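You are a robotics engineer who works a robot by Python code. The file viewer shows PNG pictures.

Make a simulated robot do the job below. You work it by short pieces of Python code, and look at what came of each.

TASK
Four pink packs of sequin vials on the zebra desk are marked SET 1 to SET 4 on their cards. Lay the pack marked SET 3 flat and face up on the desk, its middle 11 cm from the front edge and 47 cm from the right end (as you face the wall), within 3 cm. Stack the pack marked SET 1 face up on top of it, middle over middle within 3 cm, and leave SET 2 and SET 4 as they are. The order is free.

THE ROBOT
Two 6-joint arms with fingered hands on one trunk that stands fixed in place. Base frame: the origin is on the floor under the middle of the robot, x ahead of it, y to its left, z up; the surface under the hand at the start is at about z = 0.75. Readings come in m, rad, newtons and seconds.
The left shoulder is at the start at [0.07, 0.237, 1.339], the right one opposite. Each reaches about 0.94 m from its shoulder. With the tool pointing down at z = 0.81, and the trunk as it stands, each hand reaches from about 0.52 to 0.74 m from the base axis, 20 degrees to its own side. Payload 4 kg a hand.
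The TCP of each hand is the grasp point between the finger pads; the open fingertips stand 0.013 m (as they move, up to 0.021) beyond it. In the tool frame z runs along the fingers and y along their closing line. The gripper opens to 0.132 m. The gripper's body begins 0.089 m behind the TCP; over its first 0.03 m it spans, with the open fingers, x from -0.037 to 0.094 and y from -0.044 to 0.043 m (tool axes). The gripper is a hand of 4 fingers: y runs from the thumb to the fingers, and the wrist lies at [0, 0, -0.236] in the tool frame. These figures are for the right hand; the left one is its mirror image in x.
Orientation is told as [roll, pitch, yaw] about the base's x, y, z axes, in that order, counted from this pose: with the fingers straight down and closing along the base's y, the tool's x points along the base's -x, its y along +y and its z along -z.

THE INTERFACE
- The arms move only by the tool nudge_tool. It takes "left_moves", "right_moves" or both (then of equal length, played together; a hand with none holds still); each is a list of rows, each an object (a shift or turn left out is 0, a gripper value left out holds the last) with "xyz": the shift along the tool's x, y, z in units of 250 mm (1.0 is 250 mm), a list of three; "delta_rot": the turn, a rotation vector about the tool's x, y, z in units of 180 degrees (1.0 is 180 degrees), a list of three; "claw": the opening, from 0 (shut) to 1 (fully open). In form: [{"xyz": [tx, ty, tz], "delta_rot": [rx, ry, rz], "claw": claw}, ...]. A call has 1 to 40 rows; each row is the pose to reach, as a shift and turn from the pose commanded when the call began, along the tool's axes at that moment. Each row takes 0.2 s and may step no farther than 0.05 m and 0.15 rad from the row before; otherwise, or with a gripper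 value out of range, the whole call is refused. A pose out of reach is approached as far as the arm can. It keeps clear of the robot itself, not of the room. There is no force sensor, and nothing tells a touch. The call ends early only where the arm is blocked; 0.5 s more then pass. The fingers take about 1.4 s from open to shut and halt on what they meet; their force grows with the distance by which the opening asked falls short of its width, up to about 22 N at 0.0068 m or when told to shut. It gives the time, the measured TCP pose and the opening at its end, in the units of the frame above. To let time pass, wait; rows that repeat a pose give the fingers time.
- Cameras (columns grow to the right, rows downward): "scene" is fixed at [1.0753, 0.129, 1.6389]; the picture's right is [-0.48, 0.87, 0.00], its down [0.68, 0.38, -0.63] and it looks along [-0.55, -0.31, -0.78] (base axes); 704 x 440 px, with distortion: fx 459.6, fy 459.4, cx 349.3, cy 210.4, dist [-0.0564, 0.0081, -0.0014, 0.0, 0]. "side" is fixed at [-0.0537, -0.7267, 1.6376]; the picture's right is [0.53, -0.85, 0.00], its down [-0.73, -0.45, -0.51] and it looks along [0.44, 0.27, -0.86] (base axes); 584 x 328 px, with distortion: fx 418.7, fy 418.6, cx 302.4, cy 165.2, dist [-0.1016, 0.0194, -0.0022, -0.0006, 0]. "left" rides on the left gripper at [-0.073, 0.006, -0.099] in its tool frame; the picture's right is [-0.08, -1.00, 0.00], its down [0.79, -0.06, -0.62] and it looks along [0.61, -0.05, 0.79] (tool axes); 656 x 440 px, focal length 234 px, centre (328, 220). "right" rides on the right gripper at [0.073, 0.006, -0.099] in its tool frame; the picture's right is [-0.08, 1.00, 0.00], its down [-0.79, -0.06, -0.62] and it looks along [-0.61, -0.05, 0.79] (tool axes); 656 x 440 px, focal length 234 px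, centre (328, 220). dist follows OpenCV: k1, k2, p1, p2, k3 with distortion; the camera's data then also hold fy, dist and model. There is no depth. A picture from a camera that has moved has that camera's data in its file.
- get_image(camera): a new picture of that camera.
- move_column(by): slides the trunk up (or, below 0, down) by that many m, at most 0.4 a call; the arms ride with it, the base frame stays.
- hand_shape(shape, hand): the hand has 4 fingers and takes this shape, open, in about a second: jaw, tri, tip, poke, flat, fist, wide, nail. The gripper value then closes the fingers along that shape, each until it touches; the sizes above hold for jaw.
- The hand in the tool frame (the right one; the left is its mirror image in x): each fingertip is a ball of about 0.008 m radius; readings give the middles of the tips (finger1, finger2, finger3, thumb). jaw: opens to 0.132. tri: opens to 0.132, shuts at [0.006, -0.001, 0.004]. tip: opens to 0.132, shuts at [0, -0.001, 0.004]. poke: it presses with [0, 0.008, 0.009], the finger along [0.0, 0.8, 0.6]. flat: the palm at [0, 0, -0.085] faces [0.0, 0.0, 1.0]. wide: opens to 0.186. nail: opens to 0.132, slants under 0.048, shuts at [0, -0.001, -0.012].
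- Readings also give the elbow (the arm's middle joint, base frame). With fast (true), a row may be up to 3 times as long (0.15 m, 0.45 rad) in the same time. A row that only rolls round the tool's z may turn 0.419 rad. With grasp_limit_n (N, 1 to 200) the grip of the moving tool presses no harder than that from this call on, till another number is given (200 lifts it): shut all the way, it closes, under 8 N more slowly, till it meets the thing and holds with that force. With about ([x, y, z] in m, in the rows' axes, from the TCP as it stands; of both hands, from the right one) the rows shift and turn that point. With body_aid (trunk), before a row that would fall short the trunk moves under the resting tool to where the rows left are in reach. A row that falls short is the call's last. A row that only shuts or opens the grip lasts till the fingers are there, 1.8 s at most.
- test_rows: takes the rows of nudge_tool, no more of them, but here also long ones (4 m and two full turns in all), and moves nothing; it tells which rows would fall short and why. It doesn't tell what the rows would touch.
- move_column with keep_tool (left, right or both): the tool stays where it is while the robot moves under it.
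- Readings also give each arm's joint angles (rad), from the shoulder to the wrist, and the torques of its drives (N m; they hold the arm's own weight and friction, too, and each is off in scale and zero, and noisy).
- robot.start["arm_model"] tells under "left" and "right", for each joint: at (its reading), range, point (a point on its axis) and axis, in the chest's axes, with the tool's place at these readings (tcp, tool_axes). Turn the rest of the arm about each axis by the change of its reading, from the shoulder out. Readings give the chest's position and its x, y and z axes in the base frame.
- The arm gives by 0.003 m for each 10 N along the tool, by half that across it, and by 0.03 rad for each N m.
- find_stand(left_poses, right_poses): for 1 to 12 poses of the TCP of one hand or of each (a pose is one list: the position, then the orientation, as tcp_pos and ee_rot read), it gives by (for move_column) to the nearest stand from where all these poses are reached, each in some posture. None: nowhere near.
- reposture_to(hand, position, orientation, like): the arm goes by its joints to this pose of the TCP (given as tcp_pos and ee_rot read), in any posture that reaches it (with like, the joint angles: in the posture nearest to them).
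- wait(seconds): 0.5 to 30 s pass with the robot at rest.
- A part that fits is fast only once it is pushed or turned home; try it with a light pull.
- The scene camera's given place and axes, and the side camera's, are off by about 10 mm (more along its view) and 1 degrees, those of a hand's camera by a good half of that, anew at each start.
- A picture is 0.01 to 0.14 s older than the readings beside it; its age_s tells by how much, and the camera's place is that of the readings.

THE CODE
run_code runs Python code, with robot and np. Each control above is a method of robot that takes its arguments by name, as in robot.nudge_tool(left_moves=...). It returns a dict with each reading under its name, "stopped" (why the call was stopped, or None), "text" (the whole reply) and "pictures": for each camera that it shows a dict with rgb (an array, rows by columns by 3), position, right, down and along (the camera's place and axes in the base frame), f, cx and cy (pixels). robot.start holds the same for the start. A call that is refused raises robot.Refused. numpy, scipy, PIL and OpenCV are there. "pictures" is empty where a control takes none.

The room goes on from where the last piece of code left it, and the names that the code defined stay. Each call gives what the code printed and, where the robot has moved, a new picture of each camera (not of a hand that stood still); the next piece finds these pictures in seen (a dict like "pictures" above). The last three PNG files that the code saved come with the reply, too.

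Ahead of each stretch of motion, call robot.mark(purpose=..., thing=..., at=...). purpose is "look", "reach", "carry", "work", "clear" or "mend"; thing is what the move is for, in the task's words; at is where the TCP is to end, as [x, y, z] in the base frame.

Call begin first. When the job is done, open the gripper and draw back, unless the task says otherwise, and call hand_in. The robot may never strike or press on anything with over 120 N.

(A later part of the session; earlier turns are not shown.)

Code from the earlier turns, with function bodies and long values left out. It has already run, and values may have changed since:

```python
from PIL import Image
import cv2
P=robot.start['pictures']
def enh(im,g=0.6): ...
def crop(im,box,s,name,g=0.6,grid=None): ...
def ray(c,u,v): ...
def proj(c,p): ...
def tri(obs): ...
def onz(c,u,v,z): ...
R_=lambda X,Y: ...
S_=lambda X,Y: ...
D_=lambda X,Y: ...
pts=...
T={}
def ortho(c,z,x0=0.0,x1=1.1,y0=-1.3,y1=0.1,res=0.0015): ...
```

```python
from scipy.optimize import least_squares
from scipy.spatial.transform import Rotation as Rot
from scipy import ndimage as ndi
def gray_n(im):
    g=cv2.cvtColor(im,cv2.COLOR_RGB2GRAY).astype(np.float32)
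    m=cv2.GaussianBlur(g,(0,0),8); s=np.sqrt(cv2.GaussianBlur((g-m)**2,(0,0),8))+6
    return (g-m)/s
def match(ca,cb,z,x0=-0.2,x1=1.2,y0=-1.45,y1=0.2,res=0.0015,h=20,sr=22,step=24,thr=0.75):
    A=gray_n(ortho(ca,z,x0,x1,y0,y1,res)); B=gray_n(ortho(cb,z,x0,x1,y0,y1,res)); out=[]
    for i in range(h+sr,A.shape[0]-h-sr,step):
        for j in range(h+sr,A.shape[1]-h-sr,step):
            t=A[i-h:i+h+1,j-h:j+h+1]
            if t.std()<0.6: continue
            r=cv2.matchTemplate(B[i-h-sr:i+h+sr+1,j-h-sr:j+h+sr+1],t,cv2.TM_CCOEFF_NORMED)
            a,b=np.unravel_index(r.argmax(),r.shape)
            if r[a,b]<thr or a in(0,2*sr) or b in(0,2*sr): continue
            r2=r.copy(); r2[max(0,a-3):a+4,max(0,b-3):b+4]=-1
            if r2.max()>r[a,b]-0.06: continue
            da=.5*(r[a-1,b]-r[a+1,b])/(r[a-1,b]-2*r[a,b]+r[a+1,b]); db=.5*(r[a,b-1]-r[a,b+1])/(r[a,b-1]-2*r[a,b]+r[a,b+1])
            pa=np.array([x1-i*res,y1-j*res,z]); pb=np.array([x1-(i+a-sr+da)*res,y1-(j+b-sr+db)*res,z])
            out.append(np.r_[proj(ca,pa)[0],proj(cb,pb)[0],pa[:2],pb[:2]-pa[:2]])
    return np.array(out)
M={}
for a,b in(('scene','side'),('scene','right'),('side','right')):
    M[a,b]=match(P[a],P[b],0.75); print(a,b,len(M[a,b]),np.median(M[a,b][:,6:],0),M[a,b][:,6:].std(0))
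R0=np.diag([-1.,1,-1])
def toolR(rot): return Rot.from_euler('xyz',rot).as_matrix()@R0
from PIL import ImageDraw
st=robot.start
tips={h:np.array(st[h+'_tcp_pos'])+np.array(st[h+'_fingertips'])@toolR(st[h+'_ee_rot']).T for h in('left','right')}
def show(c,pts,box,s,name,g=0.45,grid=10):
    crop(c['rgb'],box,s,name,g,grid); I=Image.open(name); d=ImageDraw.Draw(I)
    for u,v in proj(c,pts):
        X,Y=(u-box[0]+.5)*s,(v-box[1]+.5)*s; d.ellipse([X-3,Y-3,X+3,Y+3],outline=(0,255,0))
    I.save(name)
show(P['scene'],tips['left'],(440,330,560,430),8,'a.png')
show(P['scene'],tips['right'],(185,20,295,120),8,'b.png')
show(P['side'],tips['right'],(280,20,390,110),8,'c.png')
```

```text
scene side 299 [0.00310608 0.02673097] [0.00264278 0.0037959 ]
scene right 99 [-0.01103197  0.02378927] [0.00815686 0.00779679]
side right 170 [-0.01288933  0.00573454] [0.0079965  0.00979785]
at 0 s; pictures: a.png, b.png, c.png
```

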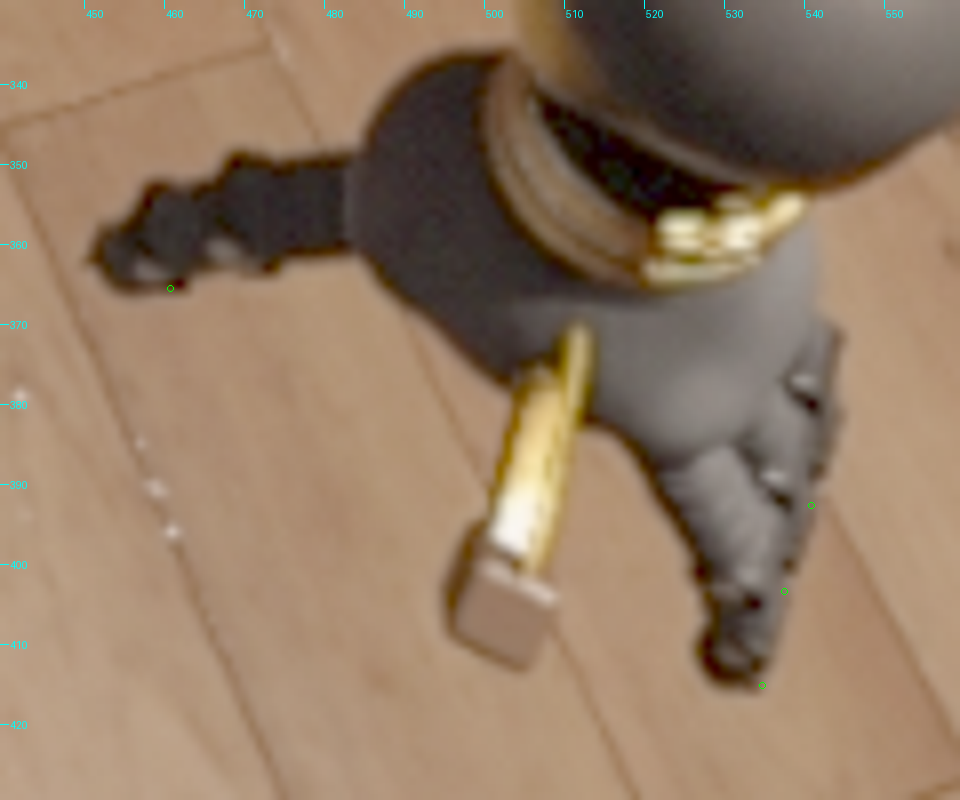

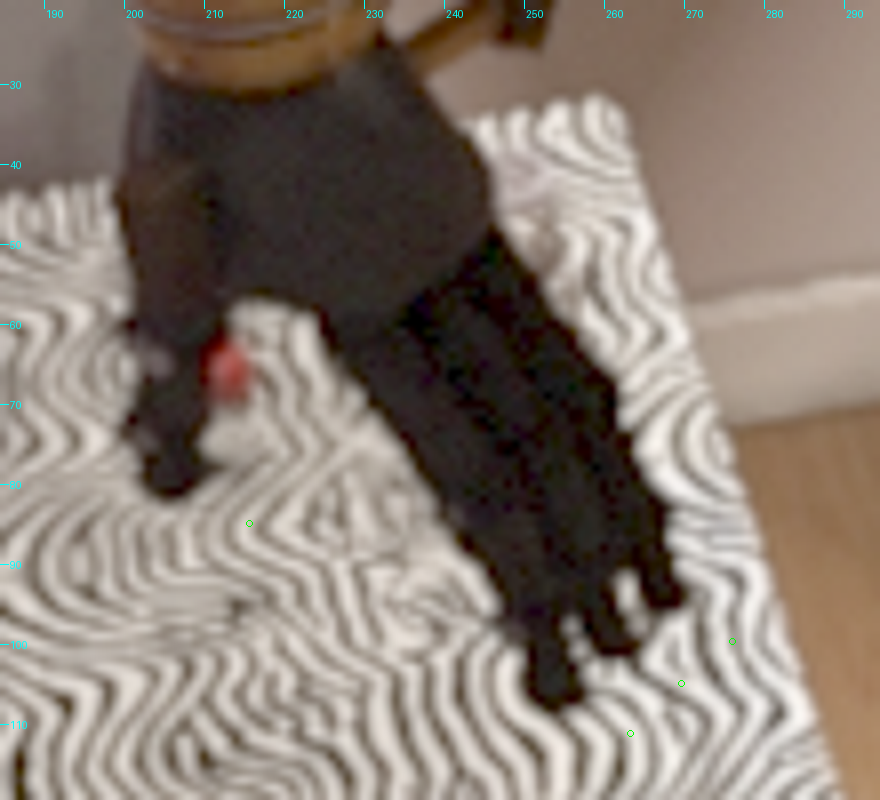

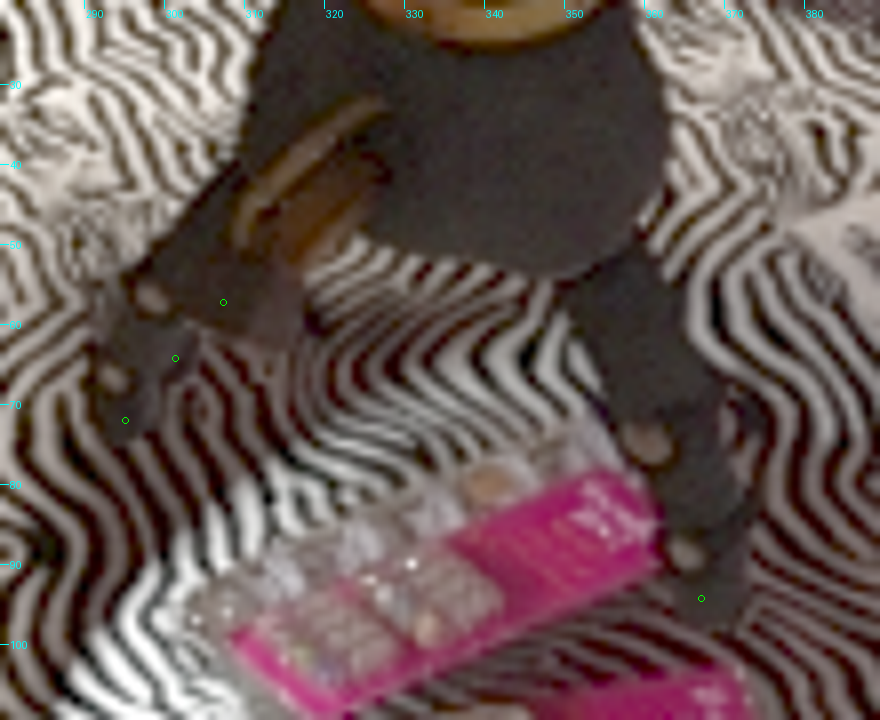

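```python
def adj(c,d,hand=False):
    c2=dict(c); B=np.array([c['right'],c['down'],c['along']]).T
    U,_,Vt=np.linalg.svd(B); B=U@Vt
    c2['position']=c['position']+B@d[:3]
    B2=B@Rot.from_rotvec(d[3:6]).as_matrix()
    c2['right'],c2['down'],c2['along']=B2.T
    return c2
def rays(c,uv):
    uv=np.atleast_2d(uv).astype(float); fx=c['f']; fy=c.get('fy',fx)
    if 'dist' in c:
        K=np.array([[fx,0,c['cx']],[0,fy,c['cy']],[0,0,1.]])
        xy=cv2.undistortPoints(uv[:,None,:].copy(),K,np.array(c['dist'],float))[:,0]
    else: xy=(uv-[c['cx'],c['cy']])/fx
    return c['along']+xy[:,:1]*c['right']+xy[:,1:]*c['down']
def onzs(c,uv,z):
    d=rays(c,uv); return c['position']+d*((z-c['position'][2])/d[:,2])[:,None]
known=[('scene',tips['right'][3],(185+172/8-.5,20+467/8-.5)),
('scene',tips['right'][2],(185+555/8-.5,20+685/8-.5)),
('scene',tips['right'][1],(185+612/8-.5,20+632/8-.5)),
('scene',tips['right'][0],(185+660/8-.5,20+585/8-.5)),
('scene',tips['left'][3],(440+124/8-.5,330+261/8-.5)),
('scene',tips['left'][0],(440+730/8-.5,330+657/8-.5)),
('side',tips['right'][3],(280+708/8-.5,20+598/8-.5)),
('side',tips['right'][0],(280+128/8-.5,20+415/8-.5))]
names=['scene','side','right']
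def cams(x): return {n:adj(P[n],x[6*i:6*i+6]) for i,n in enumerate(names)}
def res(x):
    C=cams(x); z=x[18]; r=[]
    for (a,b),m in M.items():
        r.append(((onzs(C[a],m[:,:2],z)-onzs(C[b],m[:,2:4],z))[:,:2]/0.002).ravel())
    for n,p,uv in known: r.append((proj(C[n],p)[0]-uv)/0.7)
    for i,n in enumerate(names):
        k=0.6 if n=='right' else 1
        r.append(x[6*i:6*i+3]/(np.array([.006,.006,.01])*k)); r.append(x[6*i+3:6*i+6]/(0.012*k))
    r.append([(z-.75)/.02])
    return np.concatenate(r)
s=least_squares(res,np.r_[np.zeros(18),.75],loss='soft_l1',x_scale=0.01)
for it in range(2):
    C=cams(s.x); zd=s.x[18]
    for a,b in M: M[a,b]=match(C[a],C[b],zd,sr=6,h=14,step=20); print(a,b,len(M[a,b]),np.median(M[a,b][:,6:],0),M[a,b][:,6:].std(0))
    s=least_squares(res,s.x,loss='soft_l1',x_scale=0.01)
X=s.x; C=cams(X); zd=X[18]
print(X[:18].reshape(3,6).round(4),zd, np.sqrt(np.diag(np.linalg.inv(s.jac.T@s.jac))).round(4))
for n,p,uv in known: print(n,(proj(C[n],p)[0]-uv).round(1))
for k,v in pts.items():
    p,e=tri([(C[n],uv) for n,uv in zip(('right','scene','side'),v) if uv]); T[k]=p
    print(k,p.round(4),e)
for q in '321':
    print(q,[round(np.linalg.norm(T[q+a]-T[q+b]),4) for a,b in(('FR','FL'),('FL','BL'),('BL','BR'),('BR','FR'))])
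```

```text
scene side 411 [-8.62137415e-05  4.57815556e-05] [0.00047137 0.0003368 ]
scene right 272 [-7.99113410e-05  1.14588445e-04] [0.00051372 0.00066843]
side right 270 [-1.64235367e-05  1.09898480e-04] [0.00045383 0.00055159]
scene side 407 [-1.23069864e-05 -1.34711196e-05] [0.00016148 0.00019588]
scene right 275 [-6.94780101e-07 -9.63599305e-06] [0.00034793 0.00047614]
side right 273 [ 5.13071604e-05 -2.05130288e-05] [0.00034629 0.00047234]
[[ 0.0139  0.0039  0.0151 -0.0076  0.0014  0.0058]
 [-0.0023 -0.0071  0.0217 -0.0043  0.0035  0.0054]
 [-0.0042  0.0075 -0.0069  0.0058  0.0013 -0.011 ]] 0.7502073699191939 [0.0015 0.0008 0.0015 0.0005 0.0013 0.0014 0.0016 0.0012 0.0021 0.0007
 0.0011 0.0016 0.0009 0.0009 0.001  0.0006 0.0013 0.0015 0.001 ]
scene [-0.1  0.6]
scene [ 0.  -0.4]
scene [-0.5 -0.1]
scene [0.  0.3]
scene [ 0.4 -0.3]
scene [-0.3  0.1]
side [ 0.4 -0.3]
side [-1.3  0. ]
3FR [ 0.442  -0.5043  0.7915] [array([0.5, 0.8]), array([-0.1, -0.2]), array([-0.1,  0.4])]
3FL [ 0.4795 -0.4616  0.7947] [array([0.1, 1.4]), array([ 0.2, -0.2]), array([-0.1,  0.6])]
3BL [ 0.5885 -0.5589  0.793 ] [array([-0.4, -0.1]), array([-0.1,  0.1]), array([-0.2, -0.1])]
3BR [ 0.5503 -0.6032  0.7921] [array([ 0.2, -0.5]), array([-0.3, -0.1]), array([-0. , -0.1])]
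2FR [ 0.4907 -0.4462  0.7874] [array([-0.4, -0.2]), array([-0.6,  0.1]), array([-0.7, -0.1])]
2FL [ 0.531  -0.4082  0.7852] [array([-0.1,  0. ]), array([-0.,  0.])]
2BL [ 0.638  -0.5107  0.7802] [array([-0. ,  0.2]), array([-0.1,  0.1])]
2BR [ 0.5898 -0.5526  0.7857] [array([-0.1,  0.1]), array([0.1, 0. ])]
1FR [ 0.5261 -0.4189  0.8116] [array([-0.1,  0.1]), array([-1.4,  0. ]), array([-1.4,  0.2])]
1FL [ 0.5532 -0.3721  0.794 ] [array([-0.6,  0.8]), array([ 0.5, -0.1]), array([-0. ,  0.2])]
1BL [ 0.6821 -0.4403  0.7936] [array([ 0.5, -0.5]), array([-0.3, -0.1]), array([ 0.3, -0.1])]
1BR [ 0.6517 -0.4849  0.8097] [array([ 1.8, -2.5]), array([ 2.3, -0.2]), array([ 3.7, -1.6])]
3 [np.float64(0.057), np.float64(0.1461), np.float64(0.0585), np.float64(0.1467)]
2 [np.float64(0.0554), np.float64(0.1482), np.float64(0.0641), np.float64(0.1453)]
1 [np.float64(0.0569), np.float64(0.1459), np.float64(0.0564), np.float64(0.1419)]
at 0 s; pictures: none, as the robot has not moved
```

```python
def ortho2(c,z,O,eu,ev,u0,u1,v0,v1,res,g=0.6):
    us=np.arange(u0,u1,res); vs=np.arange(v1,v0,-res)
    V,U=np.meshgrid(vs,us,indexing='ij')
    pts=np.c_[O[0]+U.ravel()*eu[0]+V.ravel()*ev[0],O[1]+U.ravel()*eu[1]+V.ravel()*ev[1],np.full(U.size,z)]
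    uv=proj(c,pts).astype(np.float32)
    d=(pts-c['position']); zz=d@c['along']
    bad=(zz<0.02)|(np.hypot(d@c['right'],d@c['down'])/np.maximum(zz,1e-3)>(1.2 if 'dist' in c else 3))
    uv[bad]=-10
    return cv2.remap(enh(c['rgb'],g),uv[:,0].reshape(U.shape),uv[:,1].reshape(U.shape),cv2.INTER_CUBIC)
fe=np.array([onz(C['scene'],*uv,zd) for uv in[(262,32),(394,438)]]+[onz(C['side'],*uv,zd) for uv in[(232,2),(311,326)]])
re_=np.array([onz(C['scene'],*uv,zd) for uv in[(262,32),(86,61)]])
print(fe.round(4),re_.round(4))
eu=(fe[0]-fe[1])[:2]; eu/=np.linalg.norm(eu); ev=np.array([-eu[1],eu[0]]); O=fe[0][:2]
print(eu,ev,np.degrees(np.arctan2(ev[1],ev[0])))
def save_o(c,name,z=0.75,u0=-1.5,u1=0.1,v0=-0.1,v1=0.75,res=0.0012,step=0.1,marks=(),g=0.6):
    I=Image.fromarray(ortho2(c,z,O,eu,ev,u0,u1,v0,v1,res,g)); d=ImageDraw.Draw(I)
    f=lambda u,v:((u-u0)/res,(v1-v)/res)
    for u in np.arange(np.ceil(u0/step)*step,u1,step):
        x,_=f(u,0); d.line([(x,0),(x,10)],fill=(0,255,255)); d.text((x+2,10),'%.2f'%u,fill=(0,255,255))
    for v in np.arange(np.ceil(v0/step)*step,v1,step):
        _,y=f(0,v); d.line([(0,y),(10,y)],fill=(0,255,255)); d.text((12,y-5),'%.2f'%v,fill=(0,255,255))
    for m in marks:
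        if len(m)==2:
            x,y=f(*m); d.ellipse([x-4,y-4,x+4,y+4],outline=(0,255,0),width=2)
        else: d.line([f(*m[:2]),f(*m[2:])],fill=(0,255,0))
    I.save(name)
mk=[(-1.5,0,0,0),(0,0,0,.75),(-.47,.11)]
save_o(C['scene'],'a.png',marks=mk); save_o(C['side'],'b.png',marks=mk); save_o(C['right'],'c.png',u0=-2.0,res=0.0015,marks=mk)
```

```text
[[-0.1178 -0.8671  0.7502]
 [ 0.8644  0.1167  0.7502]
 [ 0.8053  0.0633  0.7502]
 [ 0.091  -0.6563  0.7502]] [[-0.1178 -0.8671  0.7502]
 [ 0.3087 -1.2989  0.7502]]
[-0.70655631 -0.70765682] [ 0.70765682 -0.70655631] -44.95541388078393
at 0 s; pictures: a.png, b.png, c.png
```

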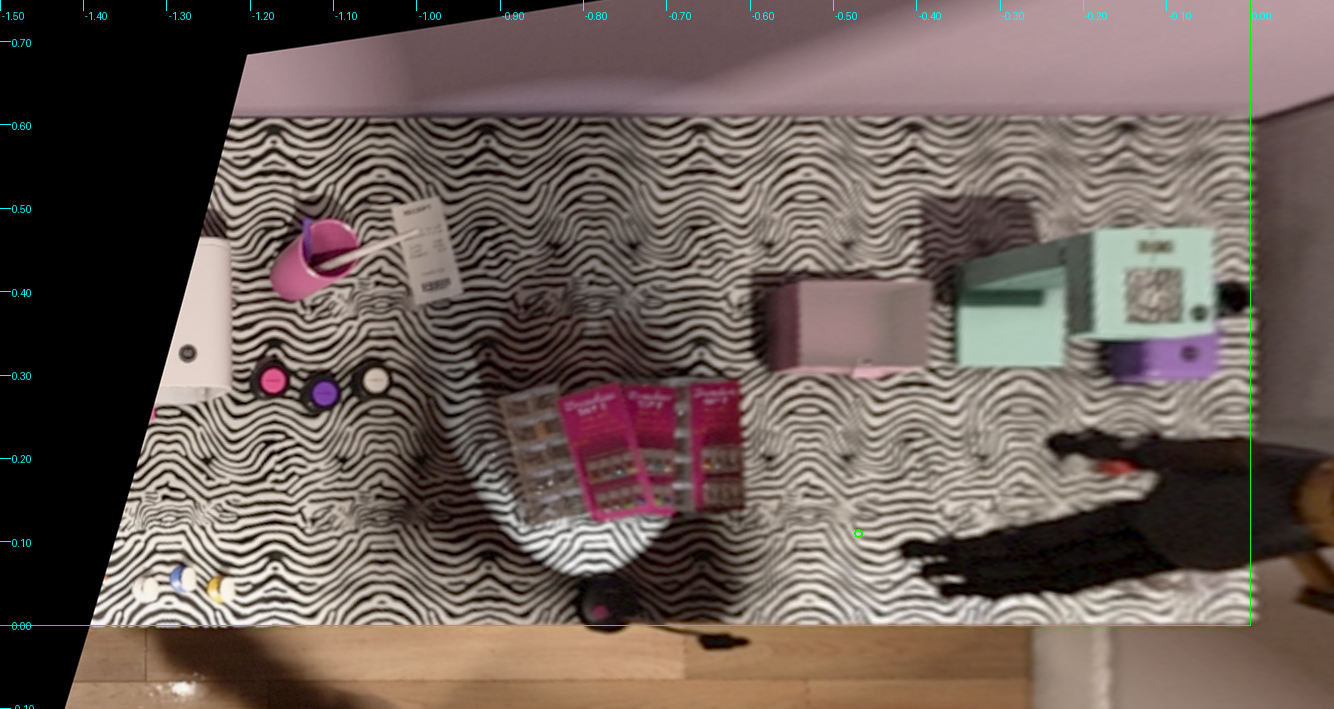

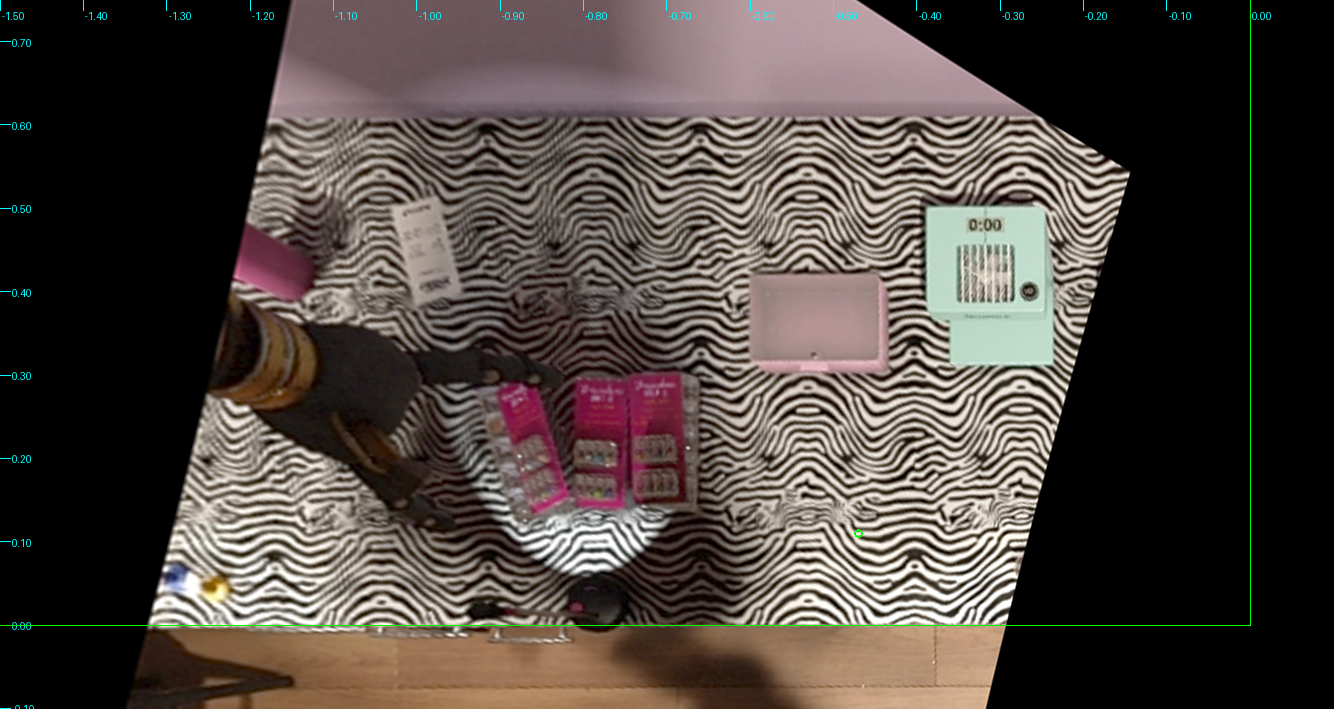

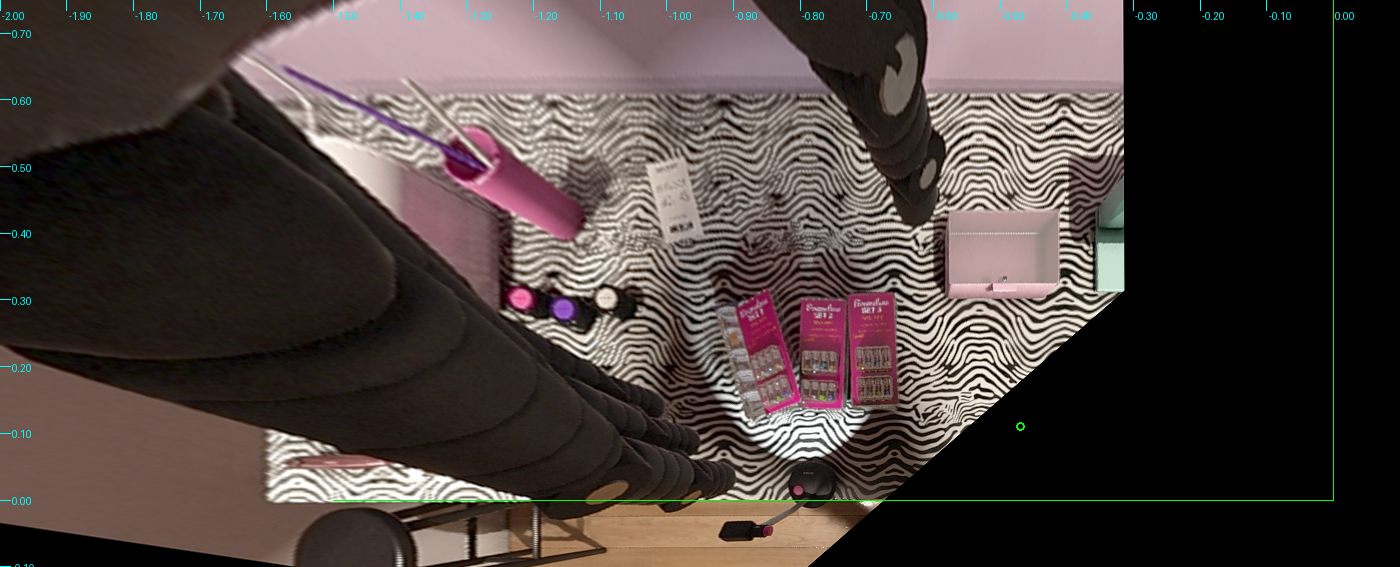

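```python
def uvz(p): p=np.array(p); return np.r_[(p[:2]-O)@eu,(p[:2]-O)@ev,p[2]]
def W(u,v,z): return np.r_[O+u*eu+v*ev,z]
for k in T: print(k,uvz(T[k]).round(4))
for n in C: print(n,uvz(C[n]['position']).round(3))
for n in('scene','side','right'):
    save_o(C[n],'o_%s.png'%n,z=0.785,u0=-0.96,u1=-0.6,v0=0.07,v1=0.34,res=0.0003,step=0.02,g=0.5)
```

```text
3FR [-0.6522  0.1398  0.7915]
3FL [-0.709   0.1362  0.7947]
3BL [-0.7171  0.2821  0.793 ]
3BR [-0.6588  0.2864  0.7921]
2FR [-0.7278  0.1333  0.7874]
2FL [-0.7831  0.1349  0.7852]
2BL [-0.7862  0.2831  0.7802]
2BR [-0.7225  0.2785  0.7857]
1FR [-0.7721  0.139   0.8116]
1FL [-0.8244  0.1251  0.794 ]
1BL [-0.8672  0.2646  0.7936]
1BR [-0.8141  0.2746  0.8097]
scene [-1.546  0.125  1.625]
side [-0.162 -0.052  1.623]
right [-0.636  0.084  1.129]
at 0 s; pictures: o_scene.png, o_side.png, o_right.png
```

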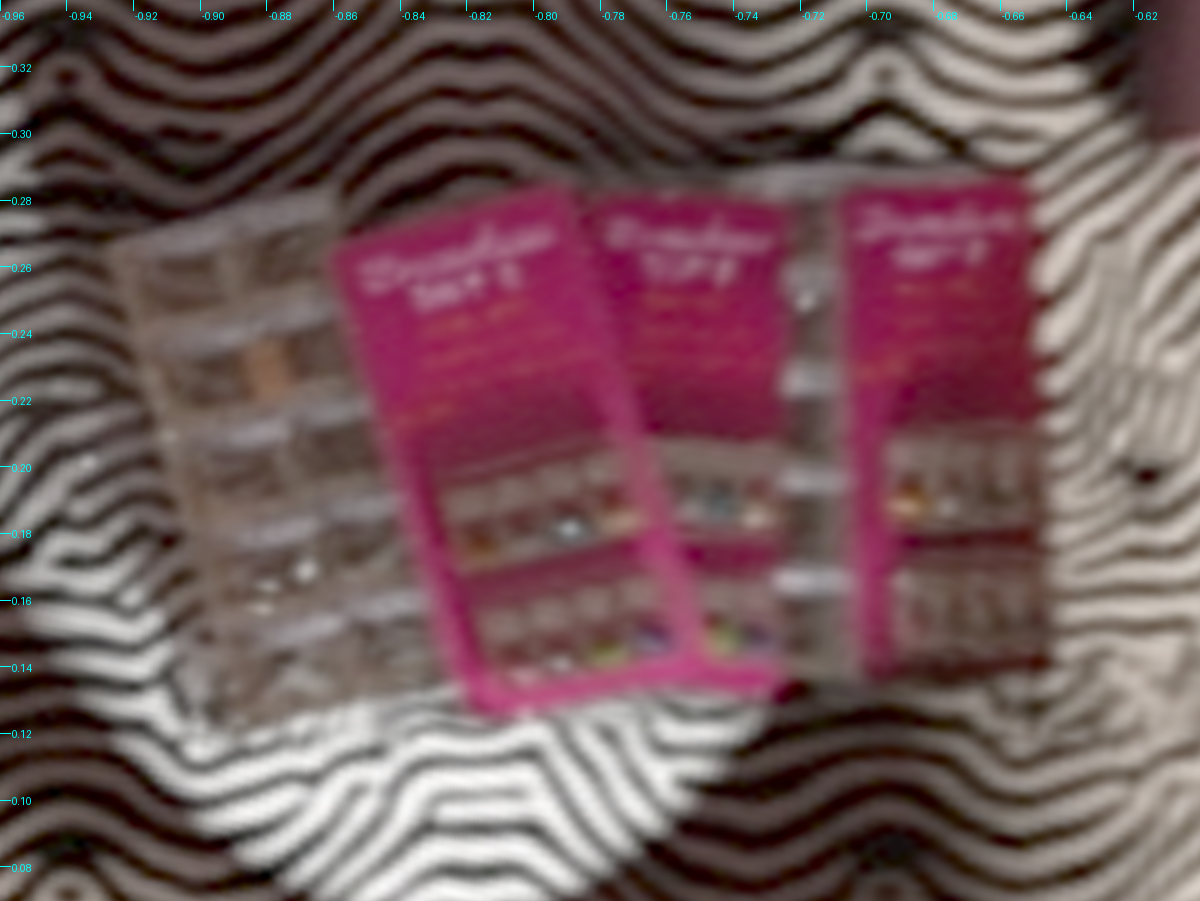

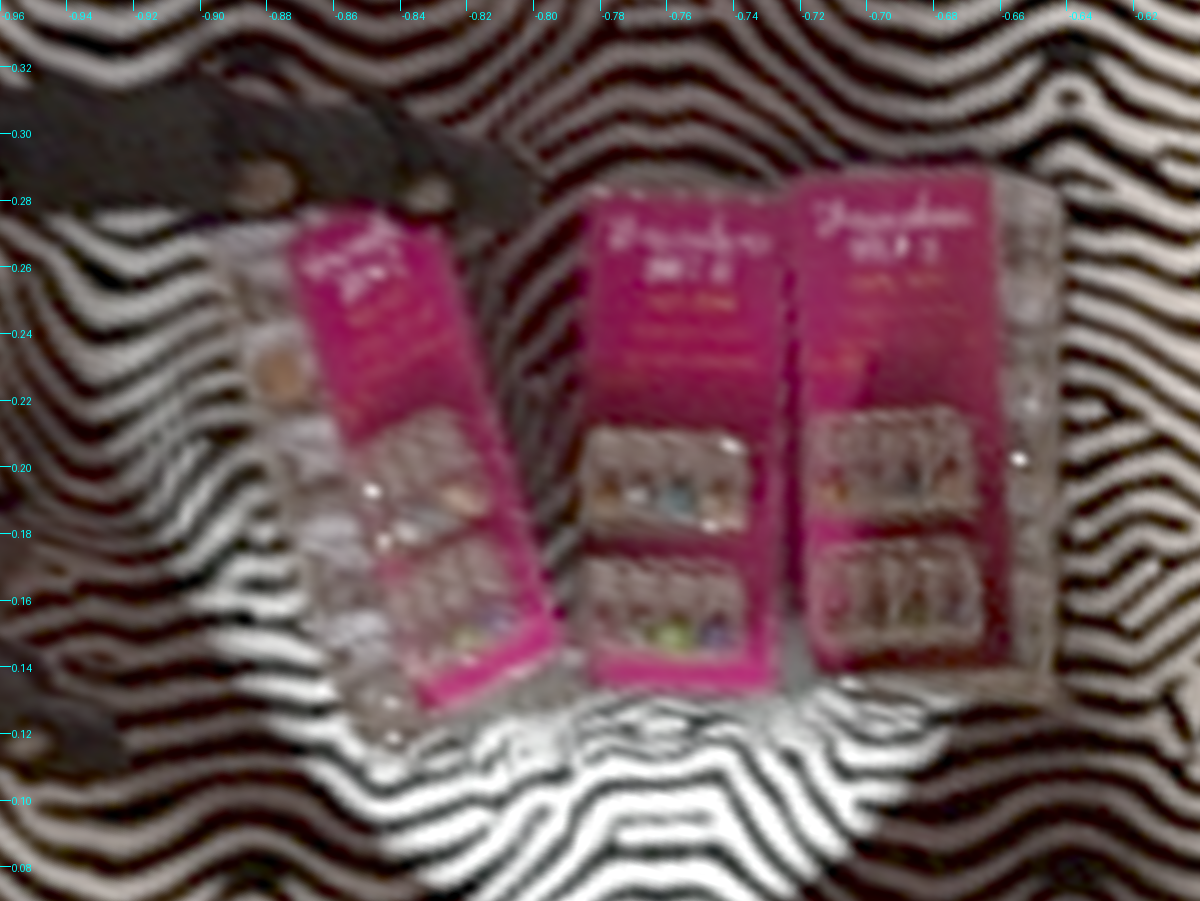

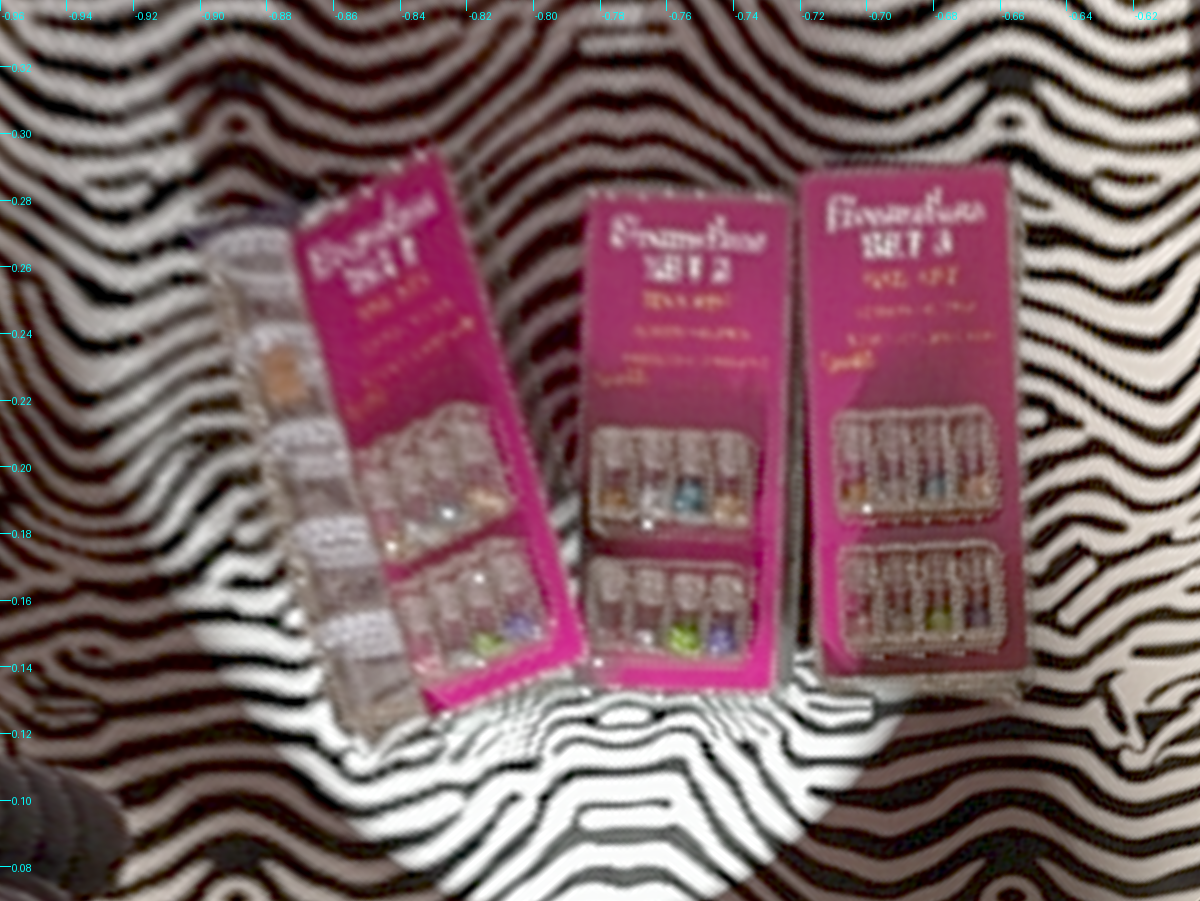

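```python
def grab(n,k=8):
    ims=[robot.get_image(camera=n)['pictures'][n] for _ in range(k)]
    c=dict(ims[0]); c['rgb']=np.mean([i['rgb'].astype(float) for i in ims],0); print(n,'noise',np.std([i['rgb'].astype(float) for i in ims],0).mean(),c['position'])
    return c
G={n:grab(n) for n in names}
def sharp(im,a=1.2,s=1.0): return np.clip(im+a*(im-cv2.GaussianBlur(im,(0,0),s)),0,255)
crop(G['right']['rgb'],(290,78,430,250),7,'r.png',g=0.5,grid=10)
crop(sharp(G['scene']['rgb']),(182,148,282,258),10,'s.png',g=0.5,grid=10)
crop(sharp(G['side']['rgb']),(295,65,400,168),10,'d.png',g=0.5,grid=10)
```

```text
scene noise 0.6818249193849634 [1.0753 0.129  1.6389]
side noise 0.701113851623746 [-0.0537 -0.7267  1.6376]
right noise 3.384501893977345 [ 0.3892 -0.4721  1.1194]
at 0 s; pictures: r.png, s.png, d.png
```

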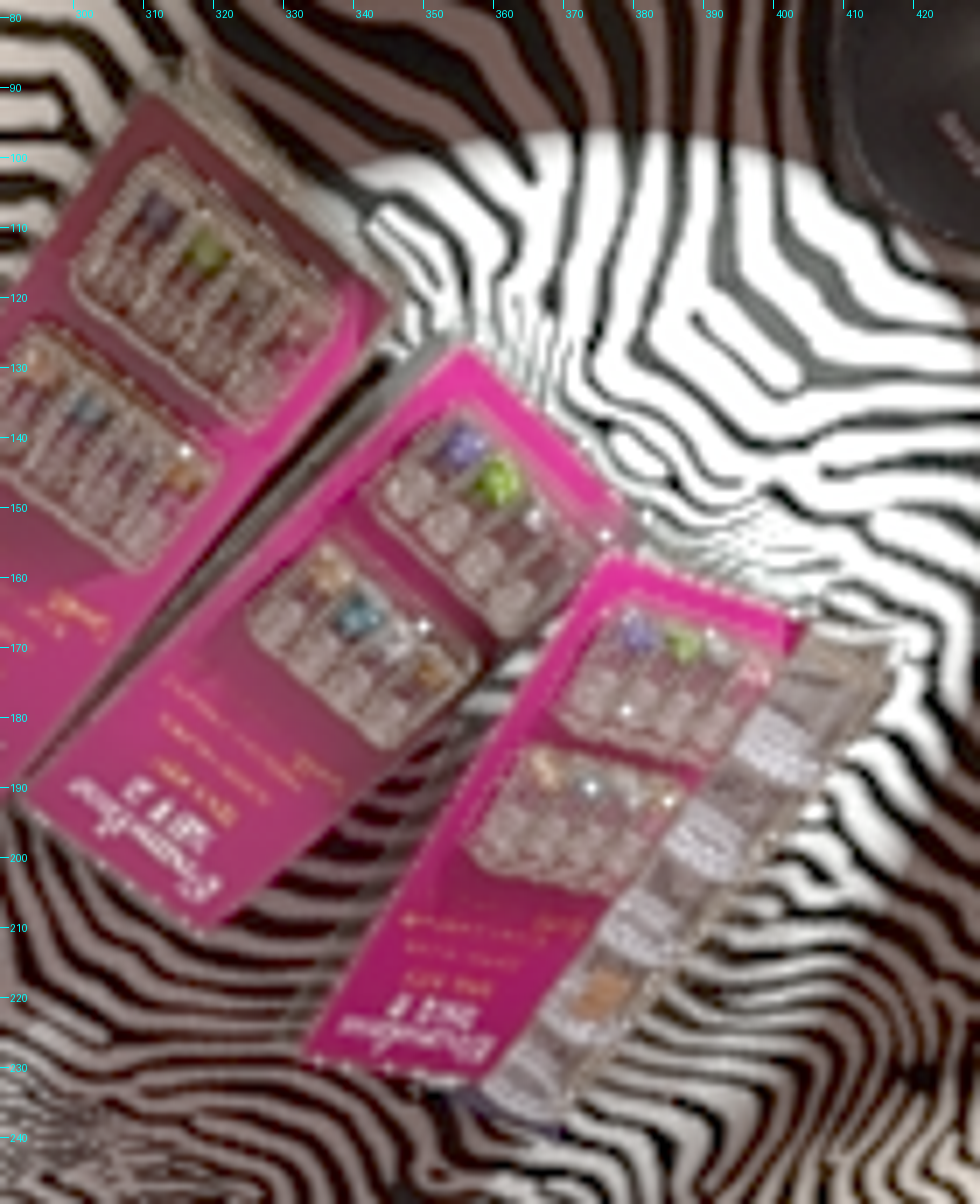

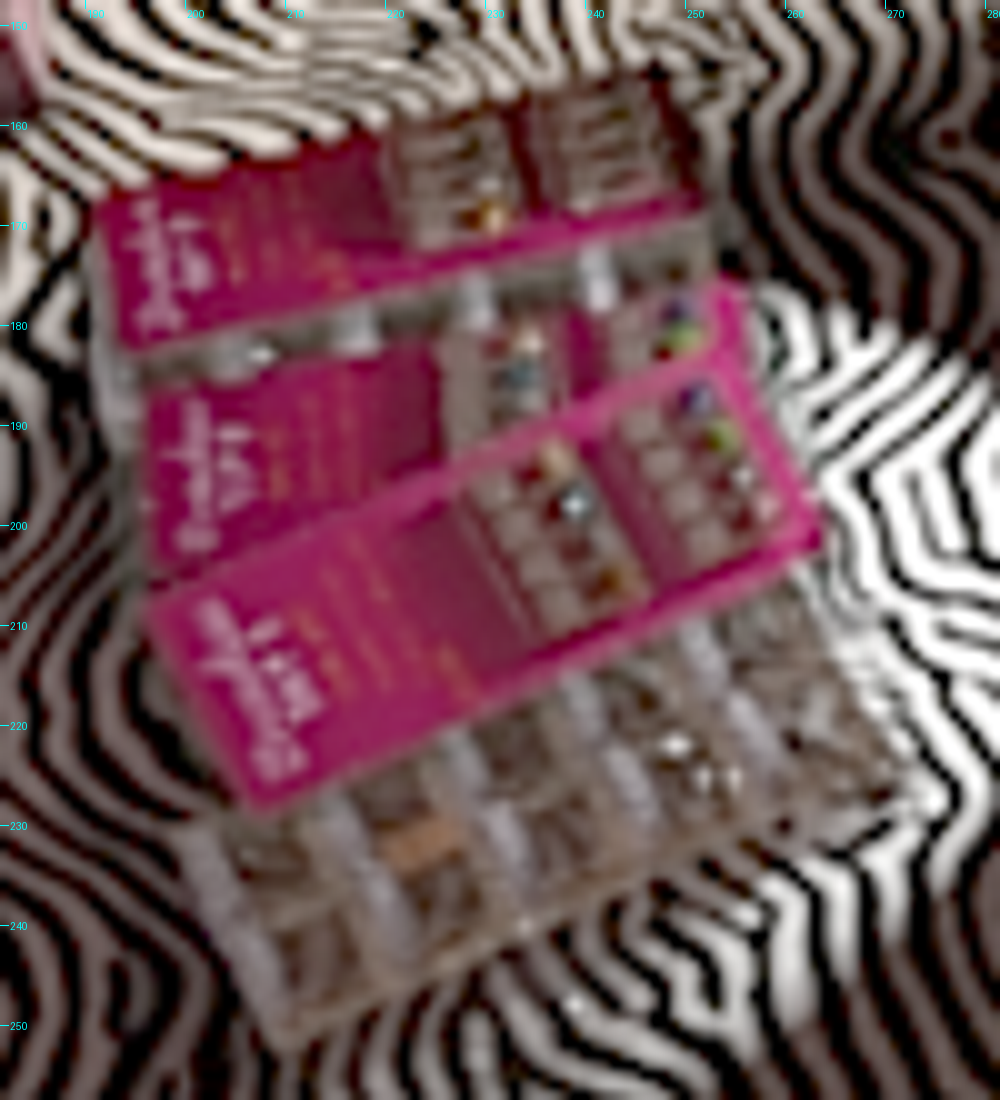

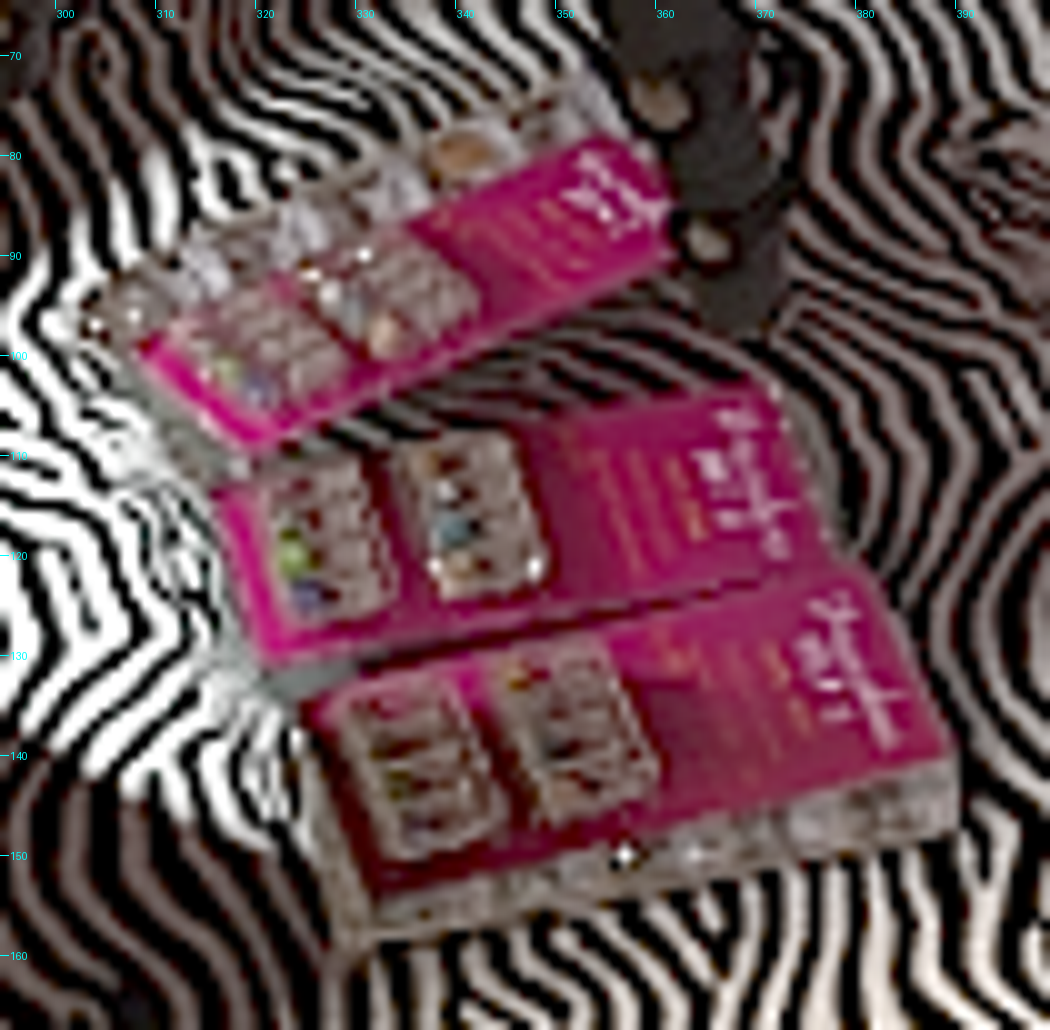

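```python
print('lamp head',uvz(tri([(C['side'],(262,92)),(C['scene'],(307,149)),(C['right'],(520,99))])[0]))
print('lamp button',uvz(tri([(C['side'],(271,123)),(C['scene'],(307,191)),(C['right'],(450,91))])[0]))
from scipy.interpolate import CubicSpline, PchipInterpolator
from scipy.spatial.transform import Slerp, RotationSpline
cmd={'p':np.array(st['right_tcp_pos']),'R':toolR(st['right_ee_rot']),'claw':1.0}
def Ryaw(deg,tilt=None):
    R=Rot.from_euler('z',deg,degrees=True).as_matrix()@R0
    return R if tilt is None else Rot.from_rotvec(tilt).as_matrix()@R
def row(p,R,claw=None):
    r={'xyz':list(map(float,cmd['R'].T@(p-cmd['p'])/0.25)),'delta_rot':list(map(float,Rot.from_matrix(cmd['R'].T@R).as_rotvec()/np.pi))}
    if claw is not None: r['claw']=float(claw)
    return r
def path(wps,vmax=0.035,wmax=0.12,nmin=2):
    # wps: list of (p,R,claw); smooth path with eased ends
    ps=[cmd['p']]+[np.array(w[0]) for w in wps]; Rs=[cmd['R']]+[w[1] for w in wps]
    cl=[cmd['claw']]
    for w in wps: cl.append(cl[-1] if len(w)<3 or w[2] is None else w[2])
    rv=[Rot.from_matrix(cmd['R'].T@R).as_rotvec() for R in Rs]
    t=np.r_[0,np.cumsum([max(np.linalg.norm(ps[i+1]-ps[i])/vmax,np.linalg.norm(rv[i+1]-rv[i])/wmax,0.3) for i in range(len(wps))])]
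    L=np.array([uvz(p) for p in ps])
    f=PchipInterpolator(t,np.c_[L,rv,cl]) if len(wps)>1 else (lambda q: np.array([np.interp(q,t,c) for c in np.c_[L,rv,cl].T]).T)
    n=max(nmin,int(np.ceil(t[-1]*1.2)))
    while True:
        a=np.arange(n+1)/n; e=0.45*a+0.55*(3*a*a-2*a**3); Q=f(e*t[-1])
        if np.linalg.norm(np.diff(Q[:,:3],axis=0),axis=1).max()<min(0.048,vmax*1.25) and np.linalg.norm(np.diff(Q[:,3:6],axis=0),axis=1).max()<0.145: break
        n+=1
    return [(W(*q[:3]),cmd['R']@Rot.from_rotvec(q[3:6]).as_matrix(),float(np.clip(q[6],0,1))) for q in Q[1:]]
last=None
def run(poses,**kw):
    global last
    last=robot.nudge_tool(right_moves=[row(*q) for q in poses],**kw)
    if last['stopped'] is None: cmd.update(p=poses[-1][0],R=poses[-1][1],claw=poses[-1][2])
    rep(last); return last
def rep(r):
    print('stopped',r['stopped'],'t',r['clock'],'uvz',uvz(r['right_tcp_pos']).round(4),'cmd',uvz(cmd['p']).round(4),'rot',np.degrees(r['right_ee_rot']).round(1),'gap',r['right_finger_gap'])
    print(' tips',r['right_fingertips'],'q',r['right_joint angles'],'tq',r['right_joint torques'])
for yaw in(-45,45,135,-135):
    t_=robot.test_rows(right_moves=[row(W(-.684,.21,.88),Ryaw(yaw)),row(W(-.684,.21,.79),Ryaw(yaw)),row(W(-.467,.11,.85),Ryaw(yaw)),row(W(-.467,.11,.76),Ryaw(yaw)),row(W(-.82,.2,.88),Ryaw(yaw+17)),row(W(-.82,.2,.80),Ryaw(yaw+17))])
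    print(yaw,t_['text'])
```

```text
lamp head [-0.78896405  0.00569943  0.89834598]
lamp button [-0.79663772  0.01853442  0.7654955 ]
-45 right hand would fall short: row 1, 2, 3, 4 (row 1: joint 1 at its end (1 is at the shoulder); short by 0.017 m and 0.07 rad; another posture of the arm reaches the last pose; with body_aid the robot looks for a place from which the rows are in reach)
right fingertips at the last pose, as now bent (base frame): [[0.617, -0.352, 0.795], [0.637, -0.363, 0.795], [0.658, -0.374, 0.795], [0.567, -0.494, 0.796]]
45 right hand would fall short: row 1, 2, 3, 4 (row 1: joint 1 at its end (1 is at the shoulder); short by 0.017 m and 0.07 rad; another posture of the arm reaches the last pose; with body_aid the robot looks for a place from which the rows are in reach)
right fingertips at the last pose, as now bent (base frame): [[0.526, -0.414, 0.795], [0.537, -0.393, 0.795], [0.548, -0.373, 0.795], [0.669, -0.463, 0.796]]
135 right hand would fall short: row 1, 2, 3, 4 (row 1: joint 1 at its end (1 is at the shoulder); short by 0.014 m and 0.175 rad; another posture of the arm reaches the last pose; with body_aid the robot looks for a place from which the rows are in reach)
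right fingertips at the last pose, as now bent (base frame): [[0.588, -0.504, 0.795], [0.568, -0.493, 0.795], [0.548, -0.483, 0.795], [0.638, -0.362, 0.796]]
-135 right hand would fall short: row 1, 2, 3, 4, 5, 6 (row 1: joint 6 at its end (1 is at the shoulder); short by 0.062 m and 0.942 rad; another posture of the arm reaches the last pose; with body_aid the robot looks for a place from which the rows are in reach)
right fingertips at the last pose, as now bent (base frame): [[0.679, -0.442, 0.795], [0.668, -0.463, 0.795], [0.657, -0.483, 0.795], [0.536, -0.393, 0.796]]
at 0 s; pictures: scene, side
```

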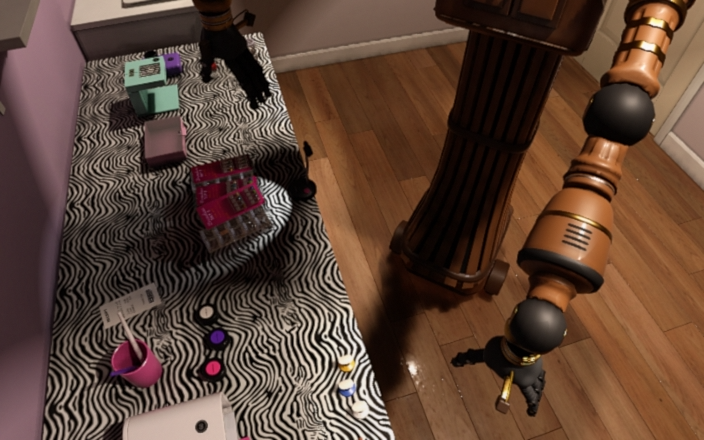

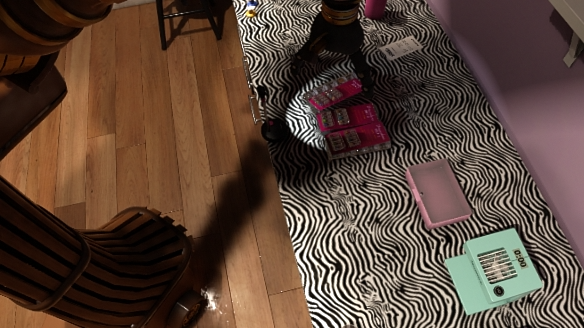

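```python
am=st['arm_model']['right']; q0=np.array(am['at']); rng=np.array(am['range']); AX=np.array(am['axis']); PT=np.array(am['point'])
chest=np.array(st['chest position'])
J=[0,1,3,4,5,6]
def fk(q,dz=0,full=False):
    R=np.eye(3); t=np.zeros(3); pts=[]
    for i in range(7):
        pts.append(R@PT[i]+t+chest+[0,0,dz])
        if i==2: continue
        Ri=Rot.from_rotvec(AX[i]/np.linalg.norm(AX[i])*(q[i]-q0[i])).as_matrix()
        t=t+R@(PT[i]-Ri@PT[i]); R=R@Ri
    p=R@np.array(am['tcp'])+t+chest+[0,0,dz]; Rt=R@np.array(am['tool_axes']).T
    return (p,Rt,np.array(pts)) if full else (p,Rt)
def ik(p,R,qi,dz=0,lim=True):
    def f(x):
        q=np.zeros(7); q[J]=x; pp,RR=fk(q,dz)
        return np.r_[pp-p,0.2*Rot.from_matrix(RR@R.T).as_rotvec()]
    lo,hi=rng[J,0],rng[J,1]
    s=least_squares(f,np.clip(np.array(qi)[J],lo+1e-4,hi-1e-4),bounds=(lo,hi) if lim else (-np.inf,np.inf),max_nfev=60)
    q=np.zeros(7); q[J]=s.x; return q,np.linalg.norm(s.fun)
def allik(p,R,dz=0,n=25):
    rs=np.random.RandomState(0); S=[]
    for _ in range(n):
        q,e=ik(p,R,rs.uniform(rng[:,0],rng[:,1]),dz)
        if e<1e-3 and not any(np.abs(q-s).max()<0.05 for s in S): S.append(q)
    return S
KP={'start':(cmd['p'],cmd['R']),'look':(W(-.63,.11,.86),Ryaw(0)),'s3hi':(W(-.684,.2,.88),Ryaw(-45)),'s3':(W(-.684,.2,.79),Ryaw(-45)),'goal':(W(-.467,.11,.765),Ryaw(-45)),'goalhi':(W(-.467,.11,.86),Ryaw(-45)),'s1':(W(-.82,.19,.80),Ryaw(-28))}
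for k,(p,R) in KP.items():
    print(k,p.round(3))
    for q in allik(p,R): print('   ',q.round(2),'elbow',fk(q,full=True)[2][3].round(2))
```

```text
start [ 0.463 -0.479  1.024]
    [ 0.21  0.98  0.    1.86 -2.08  1.94  1.83] elbow [ 0.14 -0.54  1.15]
    [ 0.21  0.98  0.    1.86  1.06 -1.94 -1.31] elbow [ 0.14 -0.54  1.15]
    [-0.61  2.16  0.    1.86  1.95 -0.82 -1.24] elbow [ 0.21 -0.54  1.48]
    [-0.61  2.16  0.    1.86 -1.19  0.82  1.9 ] elbow [ 0.21 -0.54  1.48]
look [ 0.405 -0.499  0.86 ]
    [-0.17  0.96  0.    1.78 -2.2   1.52  1.74] elbow [ 0.07 -0.53  1.13]
    [-0.17  0.96  0.    1.78  0.94 -1.52 -1.4 ] elbow [ 0.07 -0.53  1.13]
    [-1.08  2.18  0.    1.78 -1.36  0.4   2.01] elbow [ 0.26 -0.53  1.41]
    [-1.08  2.18  0.    1.78  1.78 -0.4  -1.13] elbow [ 0.26 -0.53  1.41]
s3hi [ 0.507 -0.524  0.88 ]
    [ 0.26  0.72  0.    1.43 -2.44  1.73  2.26] elbow [ 0.17 -0.47  1.09]
    [ 0.26  0.72  0.    1.43  0.7  -1.73 -0.88] elbow [ 0.17 -0.47  1.09]
s3 [ 0.507 -0.524  0.79 ]
    [ 0.26  0.6   0.    1.22 -2.56  1.54  2.16] elbow [ 0.18 -0.44  1.06]
    [ 0.26  0.6   0.    1.22  0.58 -1.54 -0.98] elbow [ 0.18 -0.44  1.06]
goal [ 0.29  -0.614  0.765]
    [-0.58  1.17  0.    1.51 -1.94  0.97  2.29] elbow [ 0.02 -0.57  1.2 ]
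    [-0.58  1.17  0.    1.51  1.21 -0.97 -0.85] elbow [ 0.02 -0.57  1.2 ]
goalhi [ 0.29  -0.614  0.86 ]
s1 [ 0.596 -0.421  0.8  ]
    [ 0.5   0.34  0.    1.06 -2.84  1.59  1.9 ] elbow [ 0.26 -0.36  1.06]
    [ 0.5   0.34  0.    1.06  0.3  -1.59 -1.24] elbow [ 0.26 -0.36  1.06]
at 0 s; pictures: none, as the robot has not moved
```

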